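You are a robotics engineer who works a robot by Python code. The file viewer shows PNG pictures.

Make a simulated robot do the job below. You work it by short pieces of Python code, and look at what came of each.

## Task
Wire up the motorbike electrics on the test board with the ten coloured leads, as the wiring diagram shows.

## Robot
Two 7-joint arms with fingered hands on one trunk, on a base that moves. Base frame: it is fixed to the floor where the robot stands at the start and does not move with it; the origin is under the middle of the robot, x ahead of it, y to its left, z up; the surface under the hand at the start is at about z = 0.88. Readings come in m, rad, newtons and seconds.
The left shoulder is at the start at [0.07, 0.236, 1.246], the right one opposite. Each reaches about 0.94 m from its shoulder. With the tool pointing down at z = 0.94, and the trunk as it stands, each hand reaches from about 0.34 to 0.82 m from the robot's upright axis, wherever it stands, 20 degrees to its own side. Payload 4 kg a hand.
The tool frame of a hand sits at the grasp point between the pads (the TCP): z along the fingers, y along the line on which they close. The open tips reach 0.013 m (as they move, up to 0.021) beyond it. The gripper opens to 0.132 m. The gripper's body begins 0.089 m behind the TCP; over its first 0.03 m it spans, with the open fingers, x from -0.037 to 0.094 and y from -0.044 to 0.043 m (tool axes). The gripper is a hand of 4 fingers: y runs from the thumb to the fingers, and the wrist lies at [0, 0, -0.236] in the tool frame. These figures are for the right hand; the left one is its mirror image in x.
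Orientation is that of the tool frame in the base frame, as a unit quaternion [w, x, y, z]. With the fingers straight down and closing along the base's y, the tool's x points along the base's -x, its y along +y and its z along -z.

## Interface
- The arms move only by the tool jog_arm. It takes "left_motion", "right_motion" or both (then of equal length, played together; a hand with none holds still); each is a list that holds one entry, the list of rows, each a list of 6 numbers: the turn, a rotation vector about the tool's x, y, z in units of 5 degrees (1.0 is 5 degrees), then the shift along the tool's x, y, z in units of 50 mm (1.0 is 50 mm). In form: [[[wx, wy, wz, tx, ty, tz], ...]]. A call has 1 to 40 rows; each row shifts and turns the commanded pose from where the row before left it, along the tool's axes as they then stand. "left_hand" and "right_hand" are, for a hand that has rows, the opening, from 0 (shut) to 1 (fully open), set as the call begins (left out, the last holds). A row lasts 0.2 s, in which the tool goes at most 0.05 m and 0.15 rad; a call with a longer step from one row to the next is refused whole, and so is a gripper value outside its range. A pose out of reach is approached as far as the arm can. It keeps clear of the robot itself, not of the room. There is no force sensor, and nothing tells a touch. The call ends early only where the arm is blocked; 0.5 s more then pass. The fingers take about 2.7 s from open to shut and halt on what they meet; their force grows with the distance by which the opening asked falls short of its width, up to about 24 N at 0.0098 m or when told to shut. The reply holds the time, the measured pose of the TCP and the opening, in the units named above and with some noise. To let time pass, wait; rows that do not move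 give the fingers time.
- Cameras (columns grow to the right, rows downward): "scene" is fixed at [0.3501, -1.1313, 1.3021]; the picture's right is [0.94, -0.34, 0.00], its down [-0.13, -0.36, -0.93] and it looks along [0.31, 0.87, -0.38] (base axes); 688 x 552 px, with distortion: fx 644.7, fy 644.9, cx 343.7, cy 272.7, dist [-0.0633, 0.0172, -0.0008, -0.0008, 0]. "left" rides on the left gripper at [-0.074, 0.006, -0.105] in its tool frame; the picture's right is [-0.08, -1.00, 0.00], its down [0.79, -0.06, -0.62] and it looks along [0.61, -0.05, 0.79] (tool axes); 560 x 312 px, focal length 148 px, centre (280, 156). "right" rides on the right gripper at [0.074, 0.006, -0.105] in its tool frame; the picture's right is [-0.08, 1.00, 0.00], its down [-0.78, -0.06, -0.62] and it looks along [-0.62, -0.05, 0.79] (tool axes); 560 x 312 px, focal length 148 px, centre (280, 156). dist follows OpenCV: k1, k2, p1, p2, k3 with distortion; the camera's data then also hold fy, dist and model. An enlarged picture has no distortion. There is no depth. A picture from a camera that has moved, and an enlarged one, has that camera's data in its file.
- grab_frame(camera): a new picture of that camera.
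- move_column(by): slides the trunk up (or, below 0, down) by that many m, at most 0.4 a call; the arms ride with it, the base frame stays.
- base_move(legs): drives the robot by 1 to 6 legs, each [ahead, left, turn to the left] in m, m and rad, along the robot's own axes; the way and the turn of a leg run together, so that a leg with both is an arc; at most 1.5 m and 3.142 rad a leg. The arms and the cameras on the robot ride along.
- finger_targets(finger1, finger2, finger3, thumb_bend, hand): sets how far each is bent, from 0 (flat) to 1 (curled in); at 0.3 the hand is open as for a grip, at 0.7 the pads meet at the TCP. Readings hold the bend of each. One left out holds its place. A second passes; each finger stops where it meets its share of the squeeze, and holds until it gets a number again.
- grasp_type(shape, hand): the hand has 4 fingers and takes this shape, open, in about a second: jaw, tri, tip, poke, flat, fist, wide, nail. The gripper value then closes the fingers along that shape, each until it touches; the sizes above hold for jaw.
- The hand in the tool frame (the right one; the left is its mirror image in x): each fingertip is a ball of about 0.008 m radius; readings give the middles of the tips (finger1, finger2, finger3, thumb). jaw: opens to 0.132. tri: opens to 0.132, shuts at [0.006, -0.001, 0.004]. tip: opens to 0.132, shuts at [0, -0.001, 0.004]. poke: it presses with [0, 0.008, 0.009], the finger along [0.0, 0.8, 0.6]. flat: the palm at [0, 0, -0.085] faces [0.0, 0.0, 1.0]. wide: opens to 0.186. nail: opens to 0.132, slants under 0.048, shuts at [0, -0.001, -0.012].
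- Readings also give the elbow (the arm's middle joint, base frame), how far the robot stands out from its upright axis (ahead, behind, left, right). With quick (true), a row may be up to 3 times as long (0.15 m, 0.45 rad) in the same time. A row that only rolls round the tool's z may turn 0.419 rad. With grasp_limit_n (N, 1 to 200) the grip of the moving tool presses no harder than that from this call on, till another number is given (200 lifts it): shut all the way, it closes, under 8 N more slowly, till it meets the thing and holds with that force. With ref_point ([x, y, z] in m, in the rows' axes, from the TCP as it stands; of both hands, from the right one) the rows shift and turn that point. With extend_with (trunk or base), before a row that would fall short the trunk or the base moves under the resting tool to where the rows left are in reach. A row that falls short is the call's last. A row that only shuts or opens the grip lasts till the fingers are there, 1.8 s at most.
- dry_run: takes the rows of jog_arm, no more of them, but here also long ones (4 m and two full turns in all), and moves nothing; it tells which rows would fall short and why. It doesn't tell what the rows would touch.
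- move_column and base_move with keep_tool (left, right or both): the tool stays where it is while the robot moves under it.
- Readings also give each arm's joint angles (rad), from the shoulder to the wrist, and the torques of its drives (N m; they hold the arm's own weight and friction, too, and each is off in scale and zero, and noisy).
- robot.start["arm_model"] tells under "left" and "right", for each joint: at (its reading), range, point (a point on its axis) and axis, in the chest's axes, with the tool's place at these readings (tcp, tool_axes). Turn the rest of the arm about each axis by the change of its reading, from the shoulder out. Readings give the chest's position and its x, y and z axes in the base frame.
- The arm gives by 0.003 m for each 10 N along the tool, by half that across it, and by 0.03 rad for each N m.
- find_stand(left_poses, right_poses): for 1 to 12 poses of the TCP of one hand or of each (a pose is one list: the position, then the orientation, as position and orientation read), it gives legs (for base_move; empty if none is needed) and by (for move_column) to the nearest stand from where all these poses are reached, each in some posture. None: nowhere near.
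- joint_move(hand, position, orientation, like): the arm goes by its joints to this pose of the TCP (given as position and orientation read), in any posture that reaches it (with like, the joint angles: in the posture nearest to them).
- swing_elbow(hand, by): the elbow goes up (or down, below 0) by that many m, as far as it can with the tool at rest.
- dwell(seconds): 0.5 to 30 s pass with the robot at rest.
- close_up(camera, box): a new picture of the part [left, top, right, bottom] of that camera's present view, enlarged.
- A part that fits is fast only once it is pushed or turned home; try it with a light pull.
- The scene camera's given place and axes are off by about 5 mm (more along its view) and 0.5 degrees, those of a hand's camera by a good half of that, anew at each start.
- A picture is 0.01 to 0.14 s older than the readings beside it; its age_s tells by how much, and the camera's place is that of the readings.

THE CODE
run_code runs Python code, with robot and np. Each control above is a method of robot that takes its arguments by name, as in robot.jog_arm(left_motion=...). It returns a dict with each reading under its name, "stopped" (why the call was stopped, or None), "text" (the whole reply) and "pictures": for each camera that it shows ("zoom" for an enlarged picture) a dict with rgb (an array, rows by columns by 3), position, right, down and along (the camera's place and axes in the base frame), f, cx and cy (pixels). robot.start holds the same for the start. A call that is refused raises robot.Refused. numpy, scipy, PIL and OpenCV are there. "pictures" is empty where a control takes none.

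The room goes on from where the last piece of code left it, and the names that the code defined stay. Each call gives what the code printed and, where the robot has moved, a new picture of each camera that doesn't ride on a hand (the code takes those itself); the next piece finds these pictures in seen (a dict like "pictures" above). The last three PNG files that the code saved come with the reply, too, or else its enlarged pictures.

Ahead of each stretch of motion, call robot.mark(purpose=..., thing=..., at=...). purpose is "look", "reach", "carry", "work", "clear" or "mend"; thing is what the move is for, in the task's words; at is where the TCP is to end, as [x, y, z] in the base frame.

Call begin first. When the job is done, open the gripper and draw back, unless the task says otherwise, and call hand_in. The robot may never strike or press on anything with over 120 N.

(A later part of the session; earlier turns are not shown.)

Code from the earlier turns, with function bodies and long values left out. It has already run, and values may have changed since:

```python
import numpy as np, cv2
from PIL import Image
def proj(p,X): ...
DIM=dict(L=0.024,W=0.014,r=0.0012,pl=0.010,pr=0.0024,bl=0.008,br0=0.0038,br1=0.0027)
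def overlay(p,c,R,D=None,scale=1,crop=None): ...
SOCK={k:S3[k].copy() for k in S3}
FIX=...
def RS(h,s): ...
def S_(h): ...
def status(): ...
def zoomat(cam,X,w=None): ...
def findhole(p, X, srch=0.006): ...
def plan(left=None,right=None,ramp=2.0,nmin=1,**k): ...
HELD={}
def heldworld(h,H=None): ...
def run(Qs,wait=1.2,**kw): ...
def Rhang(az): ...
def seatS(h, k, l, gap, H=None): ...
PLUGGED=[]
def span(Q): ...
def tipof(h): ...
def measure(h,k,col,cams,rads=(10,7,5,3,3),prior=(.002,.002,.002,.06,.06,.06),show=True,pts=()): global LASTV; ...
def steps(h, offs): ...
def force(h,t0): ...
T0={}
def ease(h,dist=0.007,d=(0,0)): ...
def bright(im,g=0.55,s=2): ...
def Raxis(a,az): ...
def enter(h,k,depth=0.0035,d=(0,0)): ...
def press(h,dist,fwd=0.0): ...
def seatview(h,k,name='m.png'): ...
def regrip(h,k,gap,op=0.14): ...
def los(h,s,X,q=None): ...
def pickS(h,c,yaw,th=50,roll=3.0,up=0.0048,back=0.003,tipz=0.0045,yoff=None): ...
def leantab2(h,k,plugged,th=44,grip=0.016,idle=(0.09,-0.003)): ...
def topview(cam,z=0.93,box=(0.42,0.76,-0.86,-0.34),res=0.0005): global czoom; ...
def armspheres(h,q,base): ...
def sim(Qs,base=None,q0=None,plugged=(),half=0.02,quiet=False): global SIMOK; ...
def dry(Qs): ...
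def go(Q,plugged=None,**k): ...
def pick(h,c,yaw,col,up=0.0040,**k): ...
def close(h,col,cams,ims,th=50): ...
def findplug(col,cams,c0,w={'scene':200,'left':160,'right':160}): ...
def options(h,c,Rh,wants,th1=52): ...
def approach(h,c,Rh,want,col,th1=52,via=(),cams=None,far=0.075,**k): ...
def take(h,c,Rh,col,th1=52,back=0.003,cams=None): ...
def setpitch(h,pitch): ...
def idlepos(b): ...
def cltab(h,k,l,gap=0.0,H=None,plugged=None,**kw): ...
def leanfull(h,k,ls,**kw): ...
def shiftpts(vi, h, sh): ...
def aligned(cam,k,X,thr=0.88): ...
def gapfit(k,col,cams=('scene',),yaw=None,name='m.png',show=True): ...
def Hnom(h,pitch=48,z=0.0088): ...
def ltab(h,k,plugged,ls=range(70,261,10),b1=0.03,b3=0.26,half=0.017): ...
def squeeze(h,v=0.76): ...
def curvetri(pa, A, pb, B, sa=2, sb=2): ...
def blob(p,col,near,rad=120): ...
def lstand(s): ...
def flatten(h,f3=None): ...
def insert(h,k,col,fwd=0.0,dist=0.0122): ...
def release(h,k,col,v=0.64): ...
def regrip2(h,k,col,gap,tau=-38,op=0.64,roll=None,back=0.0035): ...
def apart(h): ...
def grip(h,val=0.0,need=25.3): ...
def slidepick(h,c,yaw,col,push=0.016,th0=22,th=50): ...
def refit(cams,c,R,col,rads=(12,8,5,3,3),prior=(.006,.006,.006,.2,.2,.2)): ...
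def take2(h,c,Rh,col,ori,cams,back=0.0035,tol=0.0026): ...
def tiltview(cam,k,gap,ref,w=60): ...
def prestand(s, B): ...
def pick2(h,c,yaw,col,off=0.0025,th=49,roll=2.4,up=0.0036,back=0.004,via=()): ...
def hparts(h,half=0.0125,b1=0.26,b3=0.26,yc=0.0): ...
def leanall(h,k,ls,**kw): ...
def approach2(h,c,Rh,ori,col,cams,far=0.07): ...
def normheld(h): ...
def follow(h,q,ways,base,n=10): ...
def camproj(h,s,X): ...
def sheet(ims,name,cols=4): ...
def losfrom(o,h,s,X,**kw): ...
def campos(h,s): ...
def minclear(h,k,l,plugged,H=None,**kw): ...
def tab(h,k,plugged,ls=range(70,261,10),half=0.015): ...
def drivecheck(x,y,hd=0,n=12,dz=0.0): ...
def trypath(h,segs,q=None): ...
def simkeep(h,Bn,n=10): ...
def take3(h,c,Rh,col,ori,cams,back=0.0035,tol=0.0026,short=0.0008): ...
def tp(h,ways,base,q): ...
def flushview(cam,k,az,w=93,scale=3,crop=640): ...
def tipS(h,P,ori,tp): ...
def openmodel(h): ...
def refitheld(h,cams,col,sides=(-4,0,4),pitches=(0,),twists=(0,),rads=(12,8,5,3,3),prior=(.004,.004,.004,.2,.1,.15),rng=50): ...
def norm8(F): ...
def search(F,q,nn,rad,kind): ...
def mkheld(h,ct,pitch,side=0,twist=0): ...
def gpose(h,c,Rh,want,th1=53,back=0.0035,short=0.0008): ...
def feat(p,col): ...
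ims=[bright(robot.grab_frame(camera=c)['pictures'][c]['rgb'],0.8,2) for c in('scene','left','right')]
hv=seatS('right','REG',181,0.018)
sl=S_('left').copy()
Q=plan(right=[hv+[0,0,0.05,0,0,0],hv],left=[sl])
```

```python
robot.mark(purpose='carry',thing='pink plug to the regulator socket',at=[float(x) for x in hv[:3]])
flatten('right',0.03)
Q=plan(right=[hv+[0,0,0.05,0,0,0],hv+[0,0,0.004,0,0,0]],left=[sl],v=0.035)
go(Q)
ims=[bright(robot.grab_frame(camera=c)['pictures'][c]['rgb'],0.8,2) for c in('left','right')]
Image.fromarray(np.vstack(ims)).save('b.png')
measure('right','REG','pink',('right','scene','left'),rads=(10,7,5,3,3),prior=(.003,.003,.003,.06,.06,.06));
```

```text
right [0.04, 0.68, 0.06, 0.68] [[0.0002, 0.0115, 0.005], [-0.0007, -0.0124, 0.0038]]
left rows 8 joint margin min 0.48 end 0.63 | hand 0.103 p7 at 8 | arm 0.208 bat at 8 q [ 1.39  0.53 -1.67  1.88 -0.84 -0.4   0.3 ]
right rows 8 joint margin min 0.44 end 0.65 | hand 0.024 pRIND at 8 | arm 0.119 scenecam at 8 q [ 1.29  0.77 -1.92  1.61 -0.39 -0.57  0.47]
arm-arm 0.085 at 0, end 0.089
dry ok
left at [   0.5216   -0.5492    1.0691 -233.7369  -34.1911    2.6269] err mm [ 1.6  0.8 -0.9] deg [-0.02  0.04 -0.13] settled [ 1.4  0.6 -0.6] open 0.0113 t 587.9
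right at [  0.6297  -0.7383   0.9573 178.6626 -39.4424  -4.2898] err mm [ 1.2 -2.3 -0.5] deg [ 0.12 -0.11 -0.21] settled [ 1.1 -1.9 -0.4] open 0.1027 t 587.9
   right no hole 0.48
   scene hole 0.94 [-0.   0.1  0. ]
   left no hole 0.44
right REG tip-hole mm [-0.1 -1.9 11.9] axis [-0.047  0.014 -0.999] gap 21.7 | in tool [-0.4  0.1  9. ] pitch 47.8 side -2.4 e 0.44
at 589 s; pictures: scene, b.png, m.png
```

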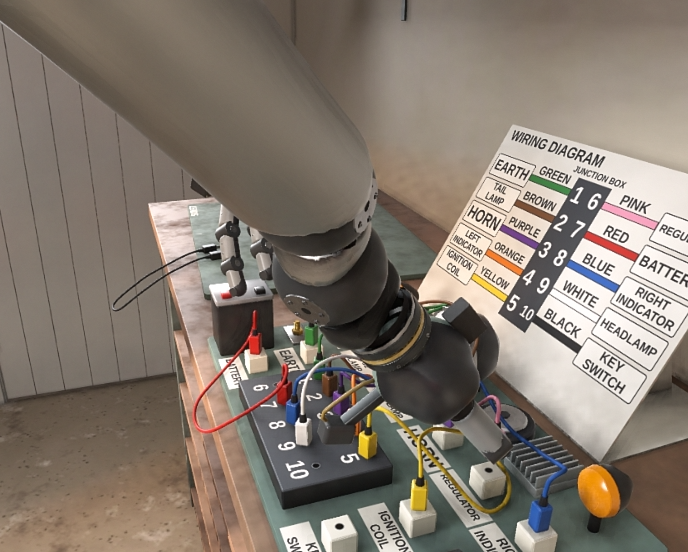

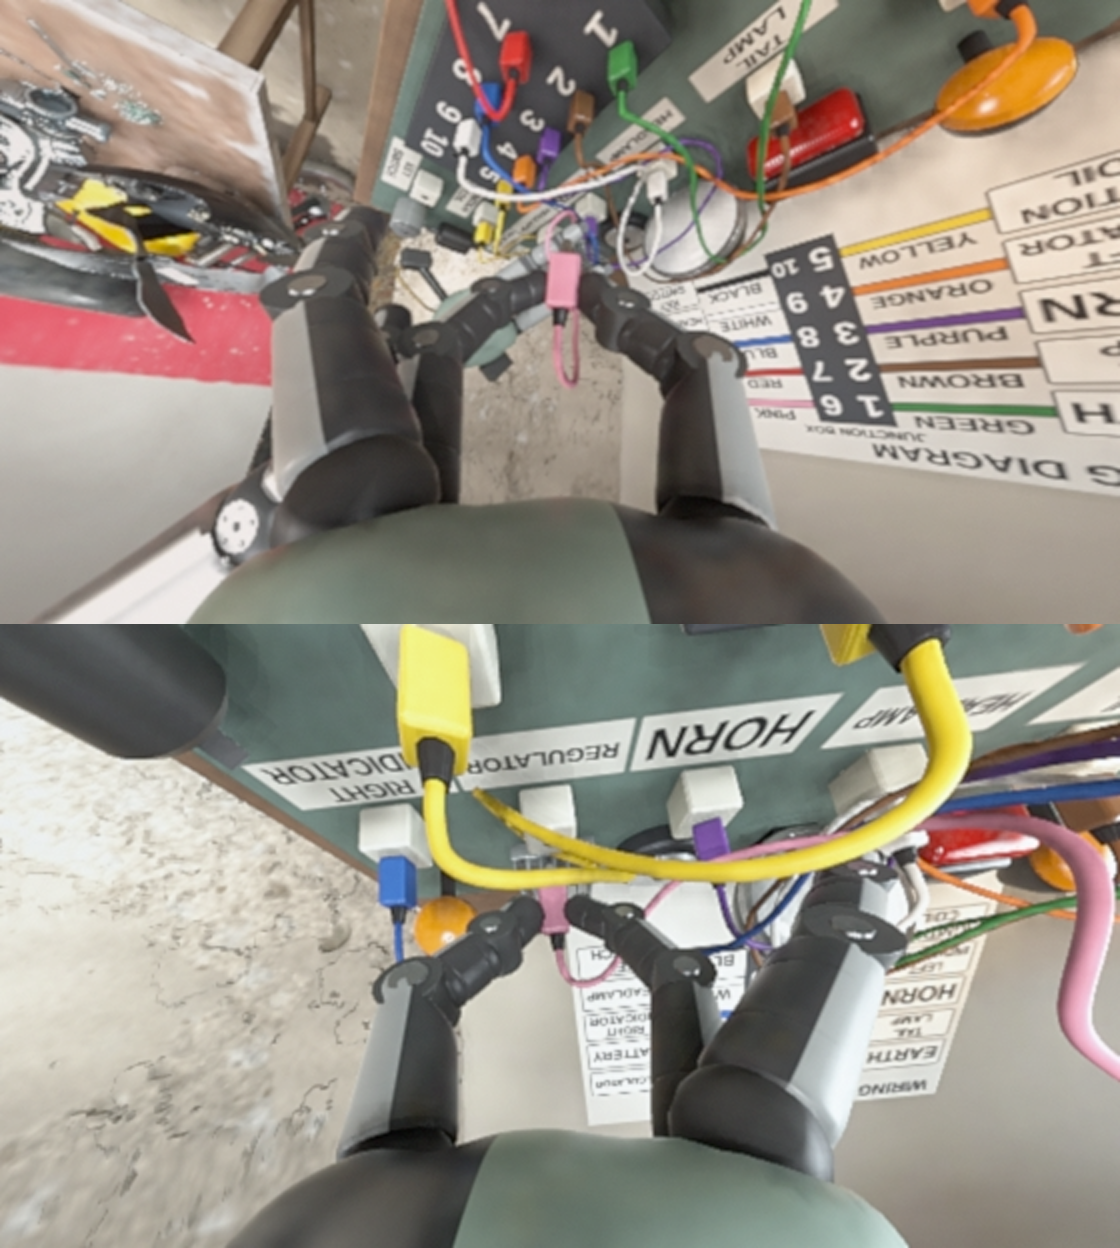

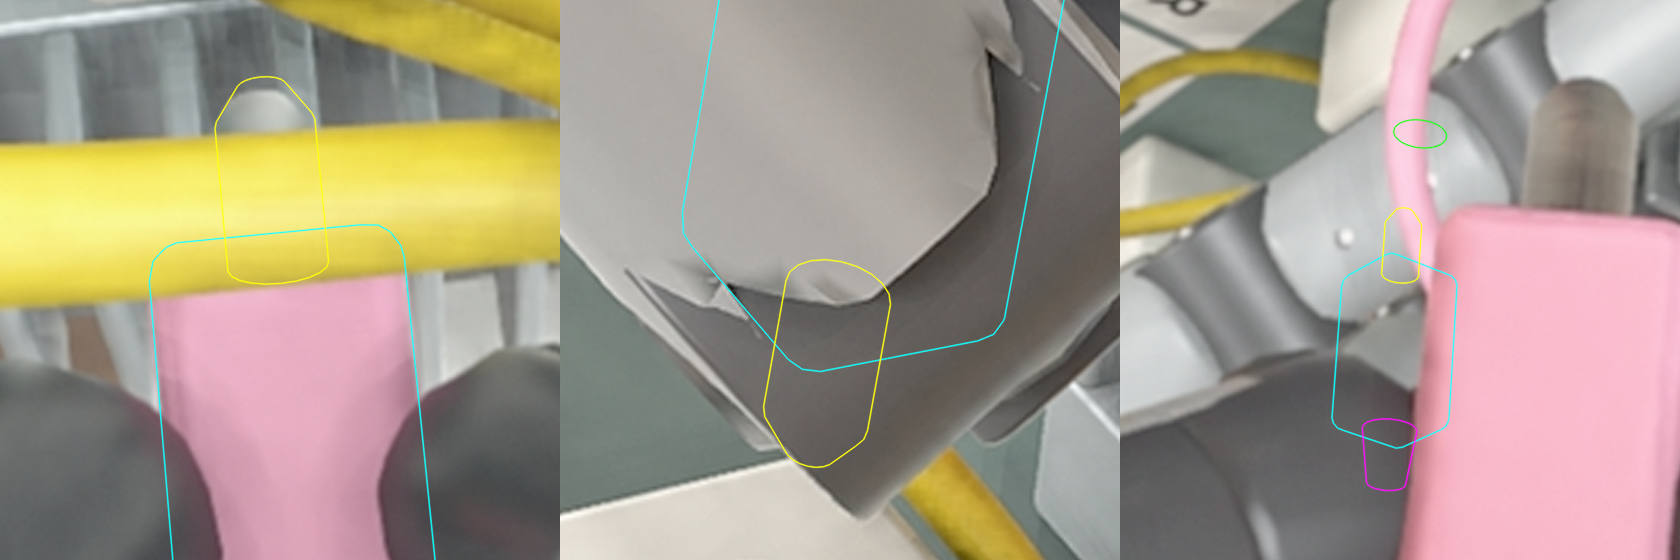

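```python
R_=RS('right',hv); HELD['right']=(R_.T@(SOCK['REG']+[0,0,DIM['L']/2+0.018]-hv[:3]),R_.T@Rhang(179)); HP=HELD['right']
print(HP[0]*1000,HP[1]); print((tipof('right')-SOCK['REG'])*1000)
def holeview(h,k,w=93,scale=3,dz=0.008):
    p=zoomat(h,SOCK[k]+[0,0,dz],w); c,R=heldworld(h); im=overlay(p,c,R,scale=scale)
    ring=SOCK[k]+np.array([[0.0038*np.cos(a),0.0038*np.sin(a),0] for a in np.linspace(0,6.283,30)]); hs=FIX['s'+k][1]
    for X in(ring,np.array([SOCK[k]+[a*hs[0],b*hs[1],0] for a,b in((1,1),(1,-1),(-1,-1),(-1,1))])):
        cv2.polylines(im,[np.round(((proj(p,X)+.5)*scale-.5)*16).astype(np.int32)],True,(0,255,0),1,cv2.LINE_AA,4)
    return p,im
p,im=holeview('right','REG',dz=0.012); Image.fromarray(im).save('m.png')
```

```text
[-0.5078 -0.0259  9.3332] [[ 0.6338 -0.0061  0.7735]
 [-0.055  -0.9978  0.0372]
 [ 0.7716 -0.0662 -0.6327]]
[ 1.2738 -2.2031 11.6887]
at 589 s; pictures: m.png
```

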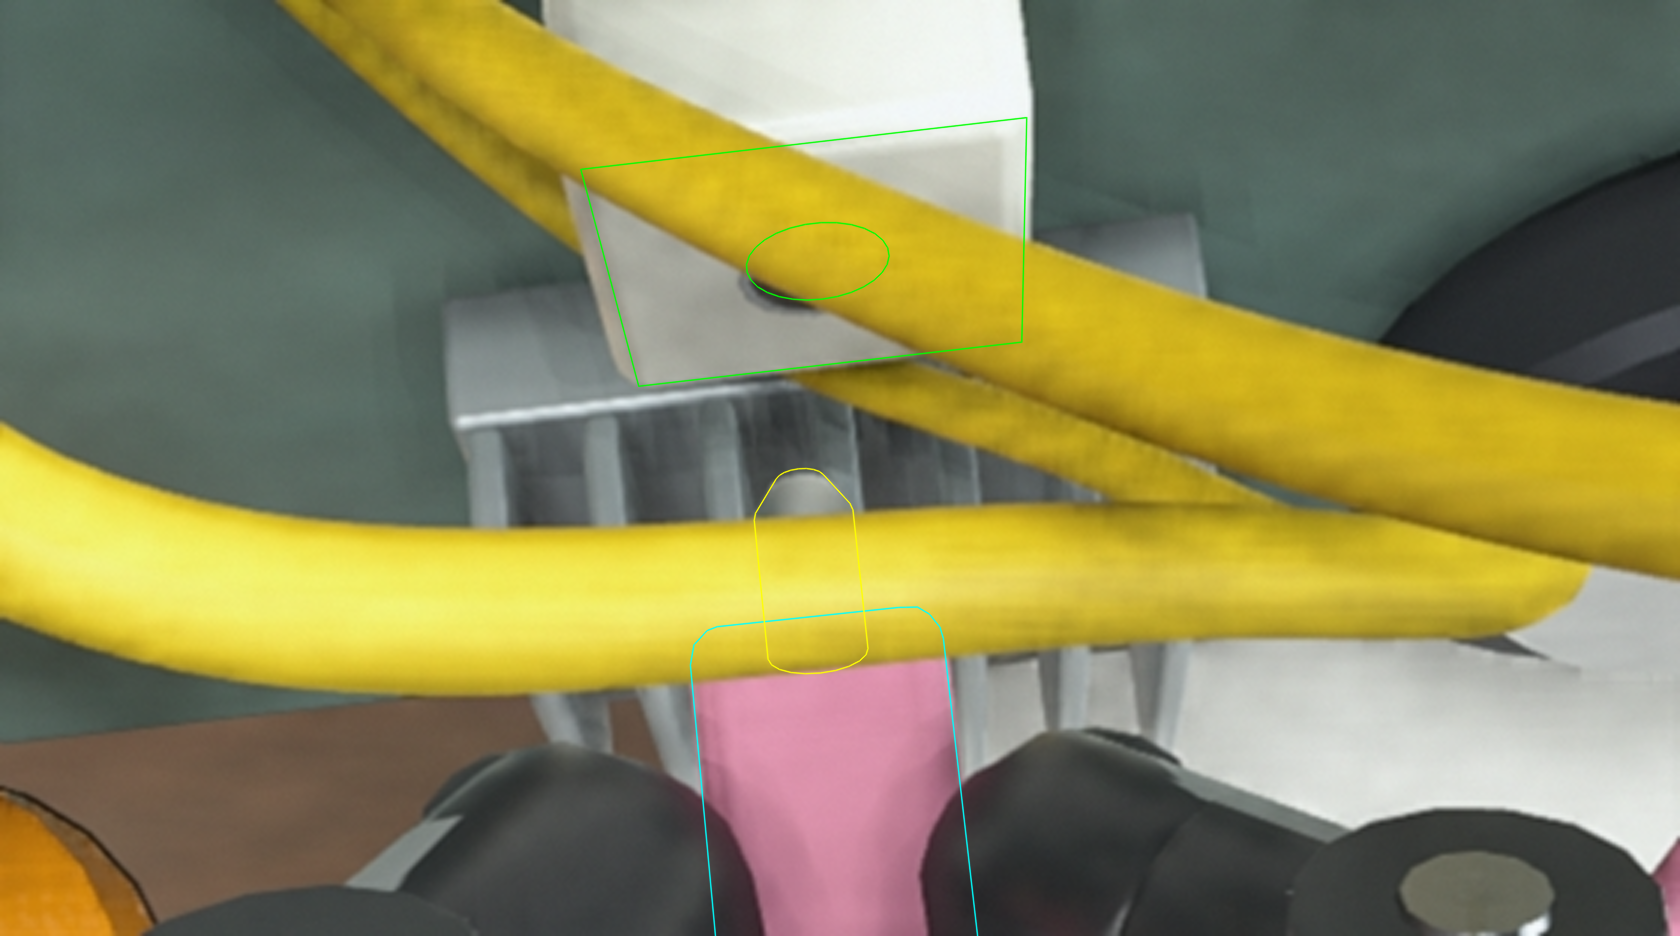

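```python
tg=seatS('right','REG',181,0.012)+[0.0003,-0.0002,0,0,0,0]; s=S_('right')
robot.mark(purpose='carry',thing='pink plug to the regulator socket',at=[float(x) for x in tg[:3]])
run({'right':np.array([s,s+(tg-s)*0.55,tg])},wait=0.7)
print((tipof('right')-SOCK['REG'])*1000)
p,im=holeview('right','REG',dz=0.008); Image.fromarray(im).save('m.png'); uv,sc_,Y=findhole(p,SOCK['REG'],0.0025); print(sc_,(Y-SOCK['REG'])*1000)
```

```text
right at [  0.6268  -0.7352   0.948  178.4655 -39.2362  -3.7426] err mm [-2.   1.   0.2] deg [-0.08  0.09  0.34] settled [-2.9  1.   0.2] open 0.1026 t 589.3
[-1.7771  0.5976  2.4045]
0.9376410841941833 [-0.7  0.8  0. ]
at 590 s; pictures: scene, m.png
```

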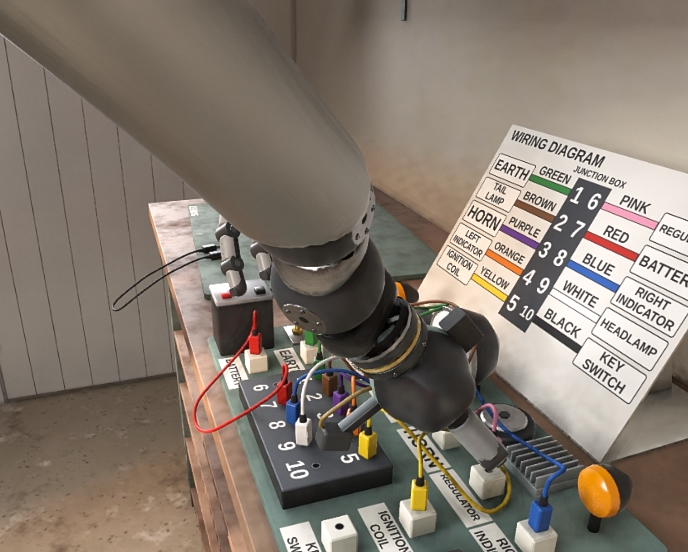

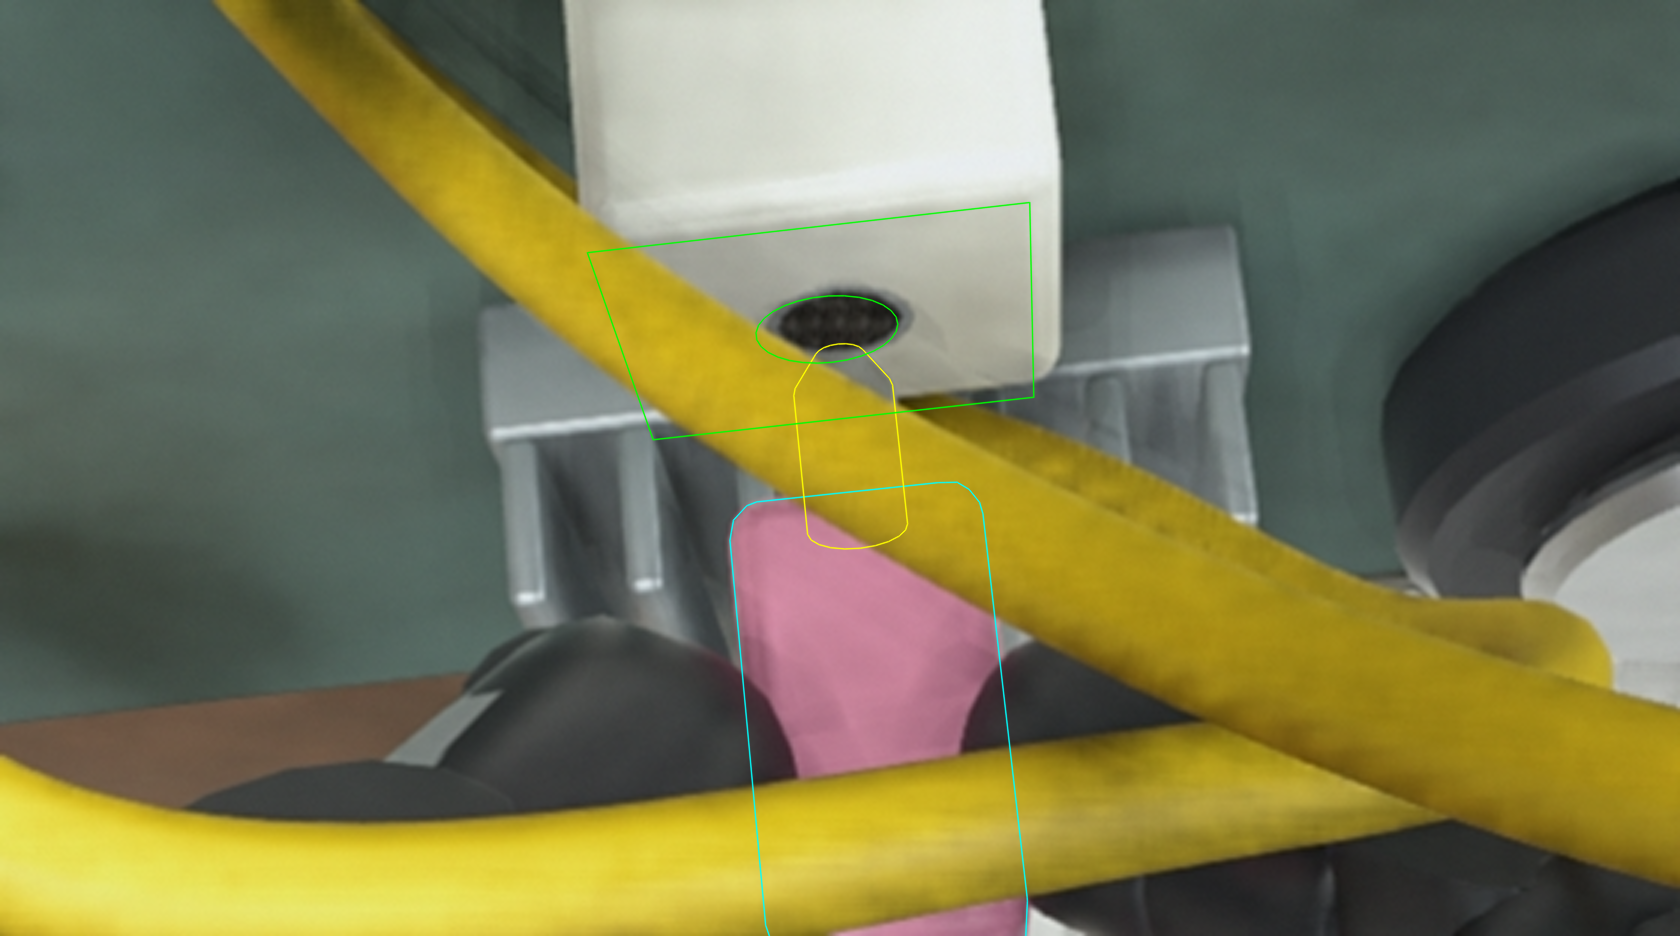

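```python
for i in range(4):
    p=zoomat('right',SOCK['REG']+[0,0,0.008]); uv,sc_,Y=findhole(p,SOCK['REG'],0.0025)
    print(round(sc_,2),'hole',((Y-SOCK['REG'])*1000).round(1),'tip',((tipof('right')-SOCK['REG'])*1000).round(1),'cam',p['position'].round(4),(campos('right',S_('right'))).round(4))
```

```text
0.94 hole [-0.7  0.8  0. ] tip [-1.8  0.6  2.4] cam [ 0.5038 -0.7304  0.9838] [ 0.503  -0.7328  0.9827]
0.94 hole [-0.7  0.8  0. ] tip [-1.8  0.6  2.4] cam [ 0.5038 -0.7304  0.9838] [ 0.503  -0.7328  0.9827]
0.94 hole [-0.7  0.8  0. ] tip [-1.8  0.6  2.4] cam [ 0.5038 -0.7304  0.9838] [ 0.503  -0.7328  0.9827]
0.94 hole [-0.7  0.8  0. ] tip [-1.8  0.6  2.4] cam [ 0.5038 -0.7304  0.9838] [ 0.503  -0.7328  0.9827]
at 590 s; pictures: 3132_zoom.png, 3134_zoom.png, 3136_zoom.png
```

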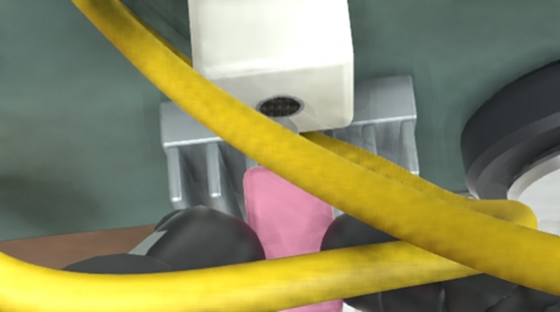

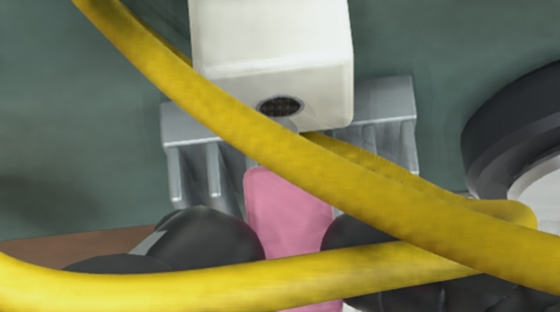

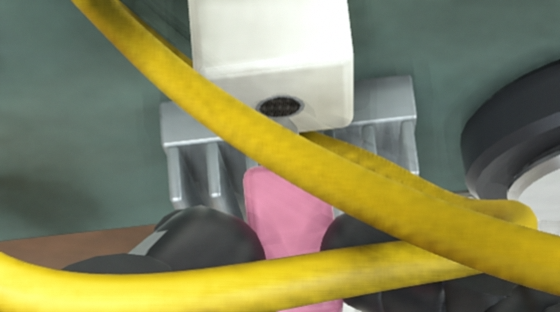

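```python
enter('right','REG',depth=0.0035,d=(-0.0008,0.0008)); f=force('right',T0['right']); e=(tipof('right')-SOCK['REG'])*1000; print(e.round(1))
if f[2]>-6 and e[2]<-1.5: press('right',0.0128,0.0012)
else: print('NOT PRESSED')
p,im=holeview('right','REG',dz=0.008); Image.fromarray(im).save('m.png')
```

```text
right at [  0.6296  -0.7358   0.9441 178.6295 -39.2236  -3.718 ] err mm [ 1.9 -0.7  2. ] deg [0.38 0.1  0.36] settled [ 1.1 -0.   1.4] open 0.1029 t 590.7
force [ 3.3  1.3 -5.2]
[ 1.   0.  -1.5]
right at [  0.6286  -0.7356   0.9352 178.1756 -39.5356  -3.8988] err mm [-2.1  0.3  3.9] deg [-0.45 -0.31 -0.18] settled [-1.9 -0.7 -0.5] open 0.1029 t 592.4
force [  7.7   3.7 -14. ] dz -8.9
at 593 s; pictures: scene, m.png
```

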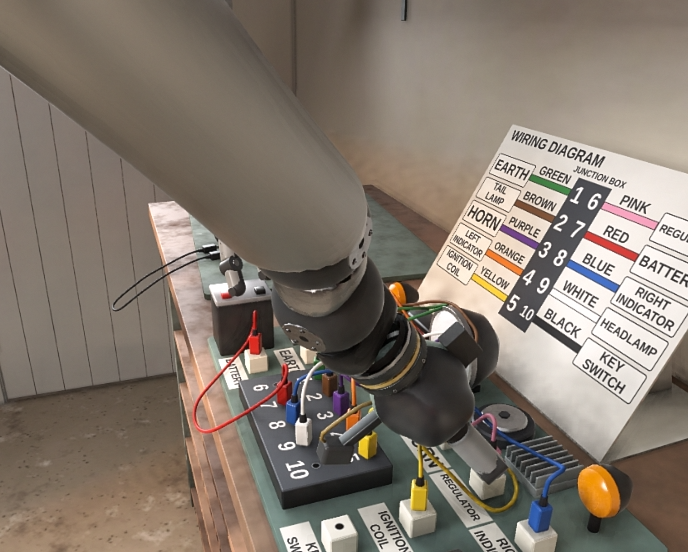

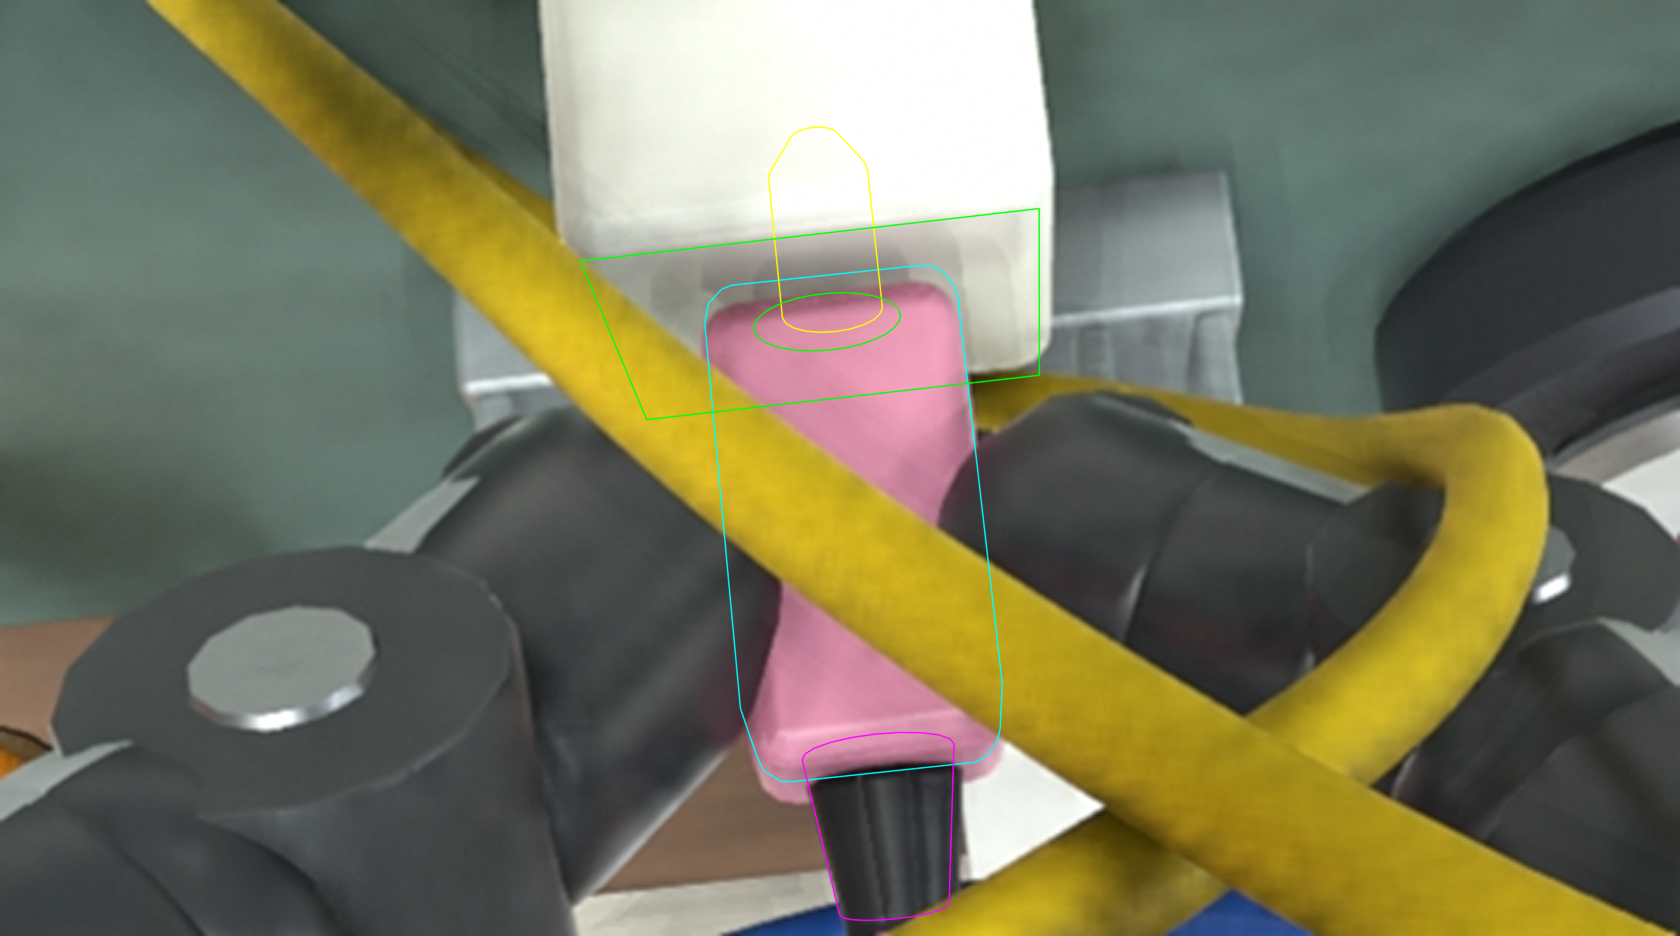

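```python
print((tipof('right')-SOCK['REG'])*1000)
a=flushview('right','REG',179); b=flushview('scene','REG',179,w=114); c=bright(zoomat('left',SOCK['REG']+[0,0,0.008])['rgb'],0.8,2)
Image.fromarray(np.hstack([a,b])).save('m.png'); Image.fromarray(c).save('t.png')
```

```text
[  0.2486   0.2863 -10.4104]
at 593 s; pictures: m.png, t.png
```

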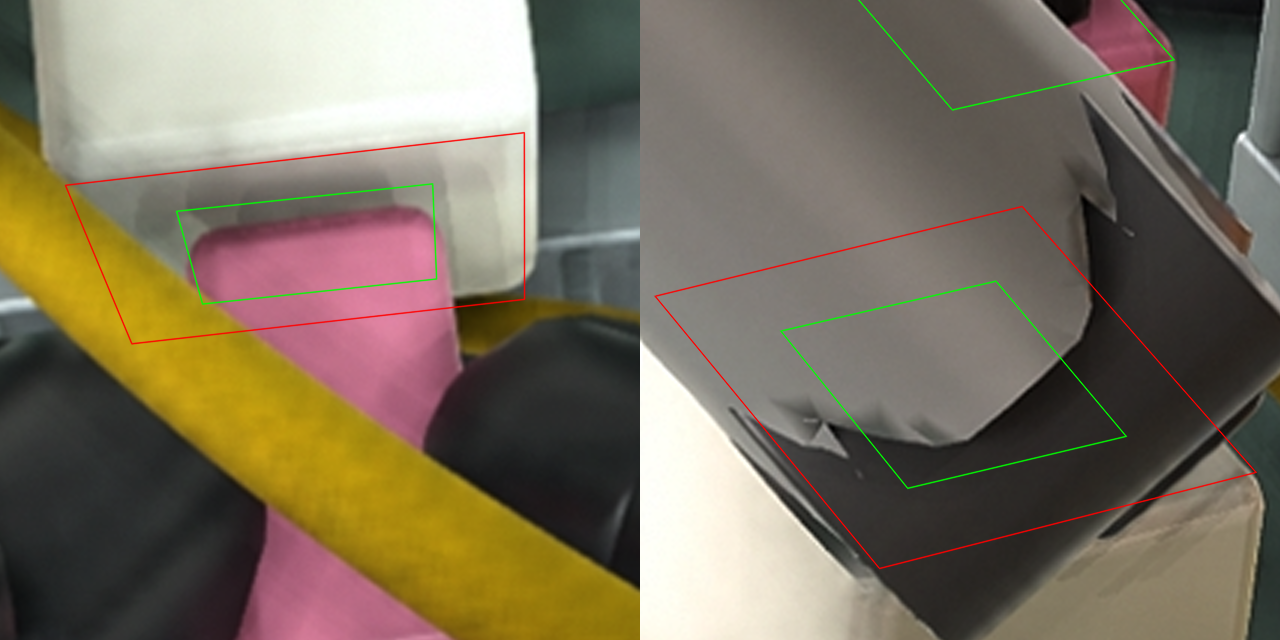

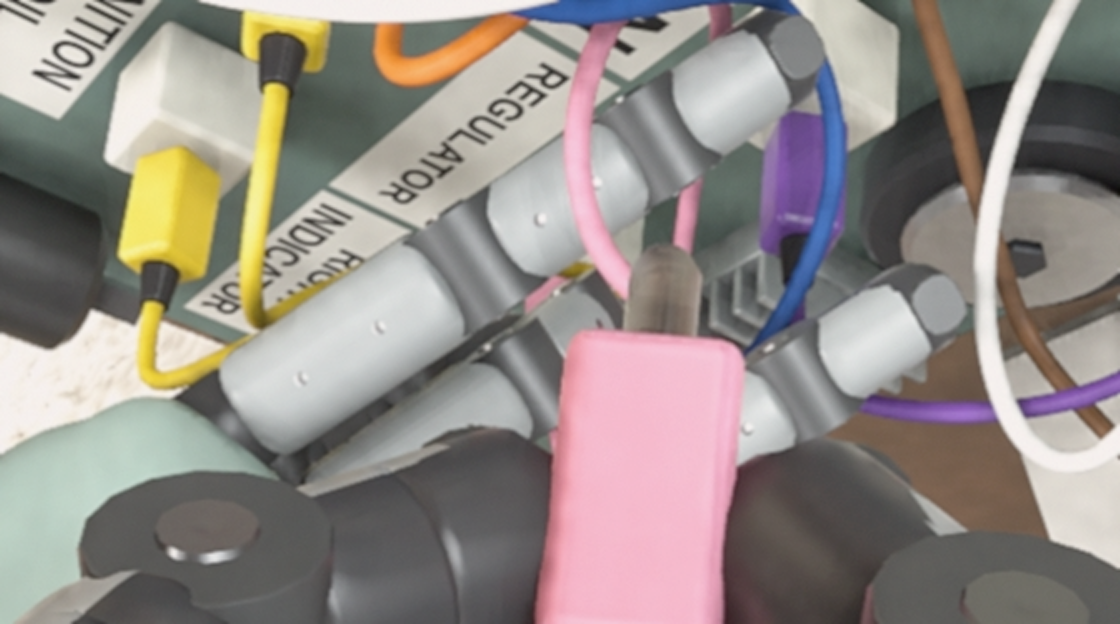

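```python
press('right',0.0025,0.0)
print((tipof('right')-SOCK['REG'])*1000)
a2=flushview('right','REG',179); b2=flushview('scene','REG',179,w=114)
Image.fromarray(np.vstack([np.hstack([a,b]),np.hstack([a2,b2])])).save('m.png')
```

```text
right at [  0.6294  -0.7342   0.9352 178.1619 -39.5221  -4.1203] err mm [0.8 1.4 2.5] deg [-0.01  0.01 -0.22] settled [-1.4  0.8 -0.2] open 0.1028 t 593.1
force [  9.6   3.5 -17.8] dz -0.0
[  1.0447   1.7639 -10.4351]
at 594 s; pictures: scene, m.png
```

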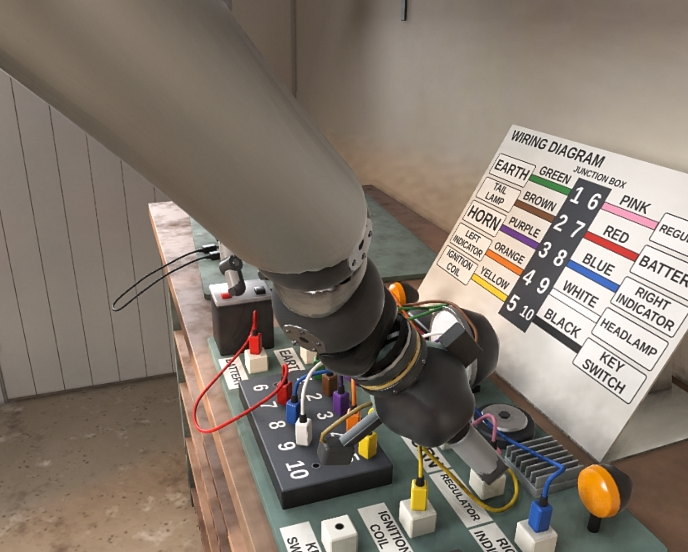

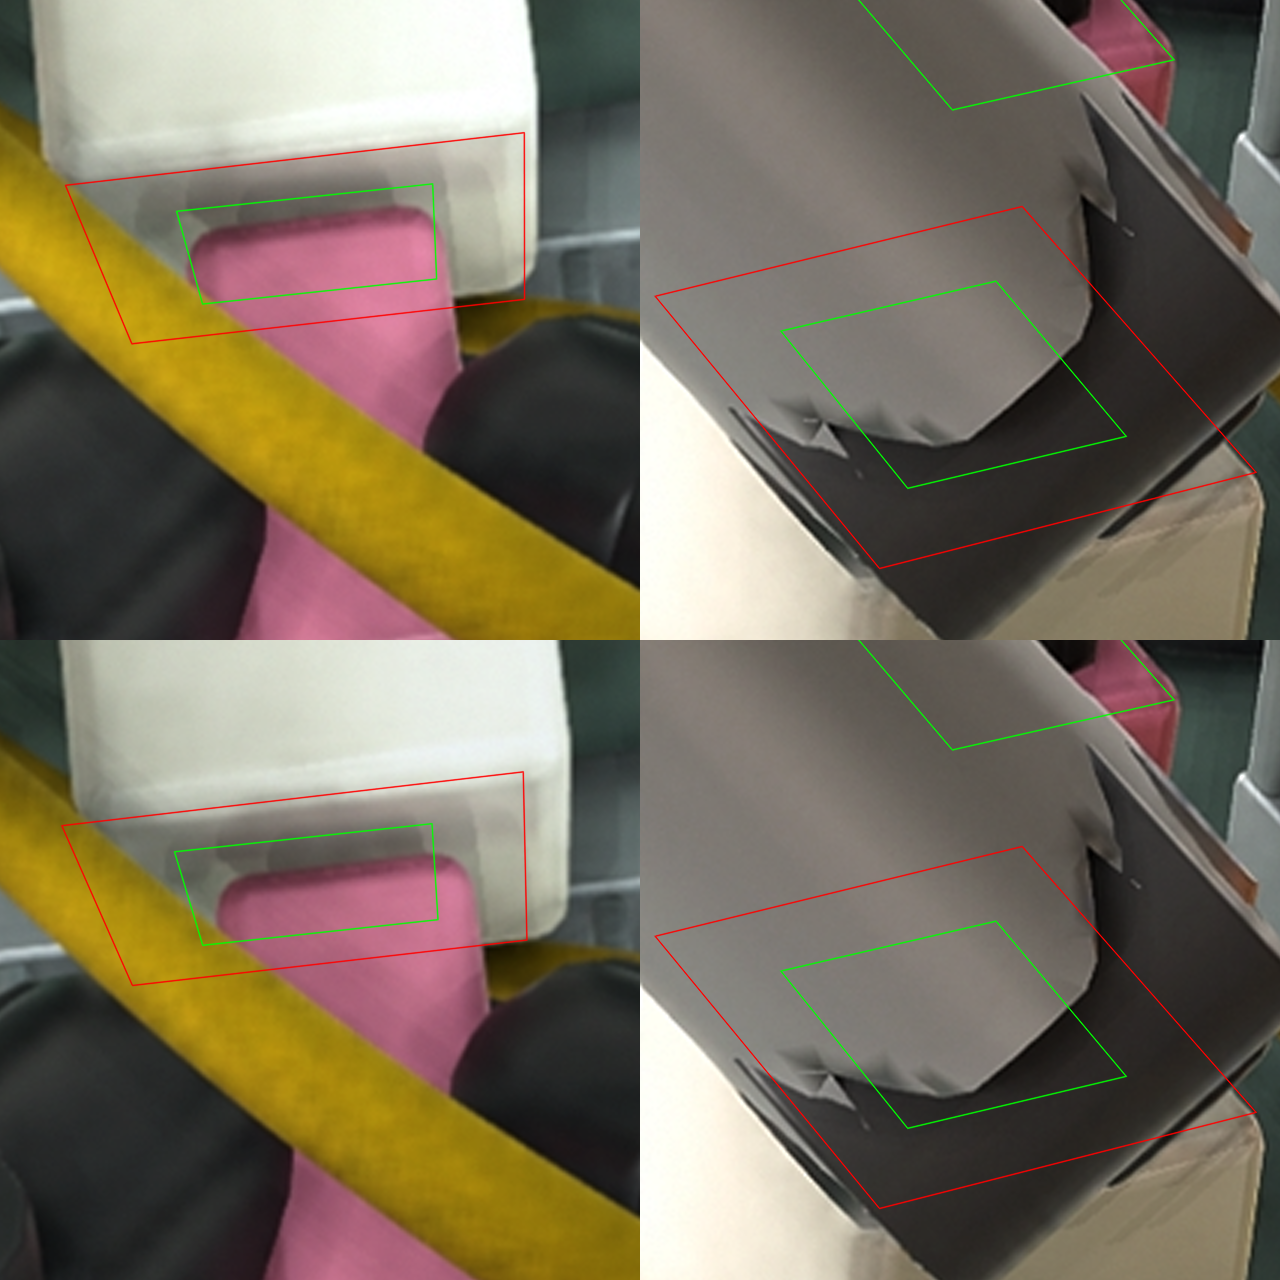

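```python
run(steps('right',[(-0.002,-0.0005,0),(-0.0035,-0.001,0)]),wait=0.6); print(force('right',T0['right']))
a3=flushview('right','REG',179); b3=flushview('scene','REG',179,w=114)
Image.fromarray(np.vstack([np.hstack([a2,b2]),np.hstack([a3,b3])])).save('m.png')
```

```text
right at [  0.627   -0.7345   0.9347 178.0619 -39.7725  -4.1083] err mm [ 1.   0.7 -0.5] deg [-0.1  -0.25  0.01] settled [-1.5  0.6  0.2] open 0.1028 t 594.5
[ -0.8   2.  -12.8]
at 595 s; pictures: scene, m.png
```

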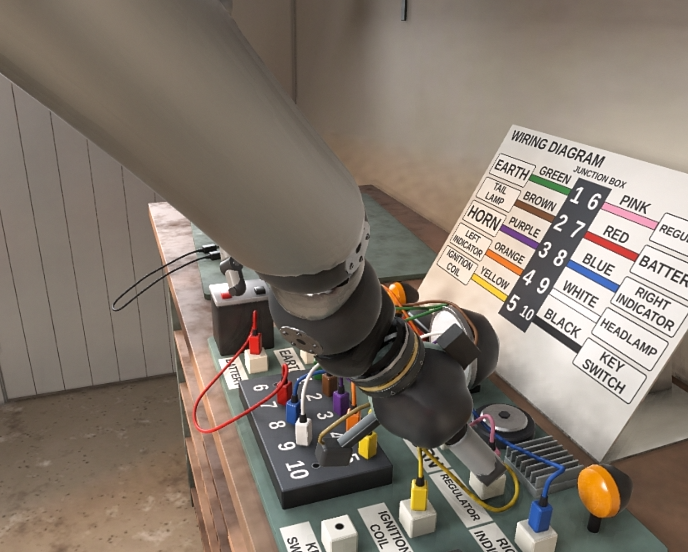

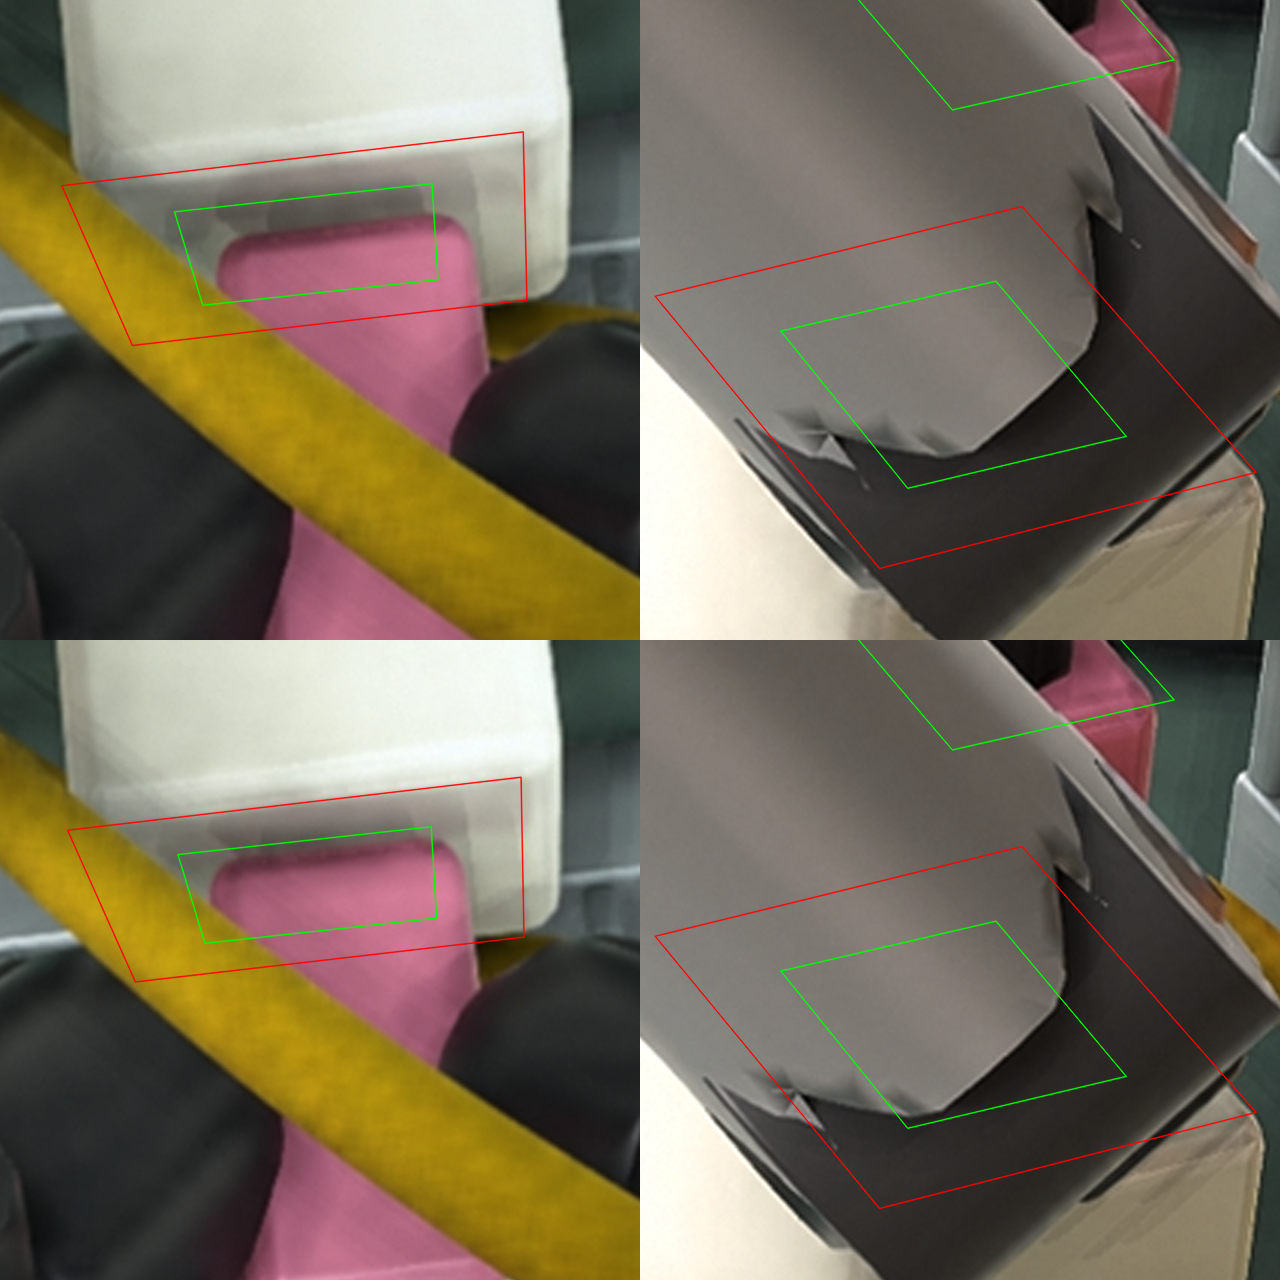

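```python
ease('right',0.0088)
a4=flushview('right','REG',179); b4=flushview('scene','REG',179,w=114)
Image.fromarray(np.vstack([np.hstack([a3,b3]),np.hstack([a4,b4])])).save('m.png')
ims=[bright(robot.grab_frame(camera=c)['pictures'][c]['rgb'],0.8,2) for c in('left','right')]
Image.fromarray(np.vstack(ims)).save('b.png')
```

```text
right at [  0.6274  -0.7369   0.936  178.3603 -39.1815  -3.9368] err mm [ 0.5 -2.4 -7.5] deg [0.3  0.59 0.17] settled [ 0.4 -2.3 -0.2] open 0.103 t 595.6
force [ 0.2  0.9 -1.4] dz 1.3
at 596 s; pictures: scene, m.png, b.png
```

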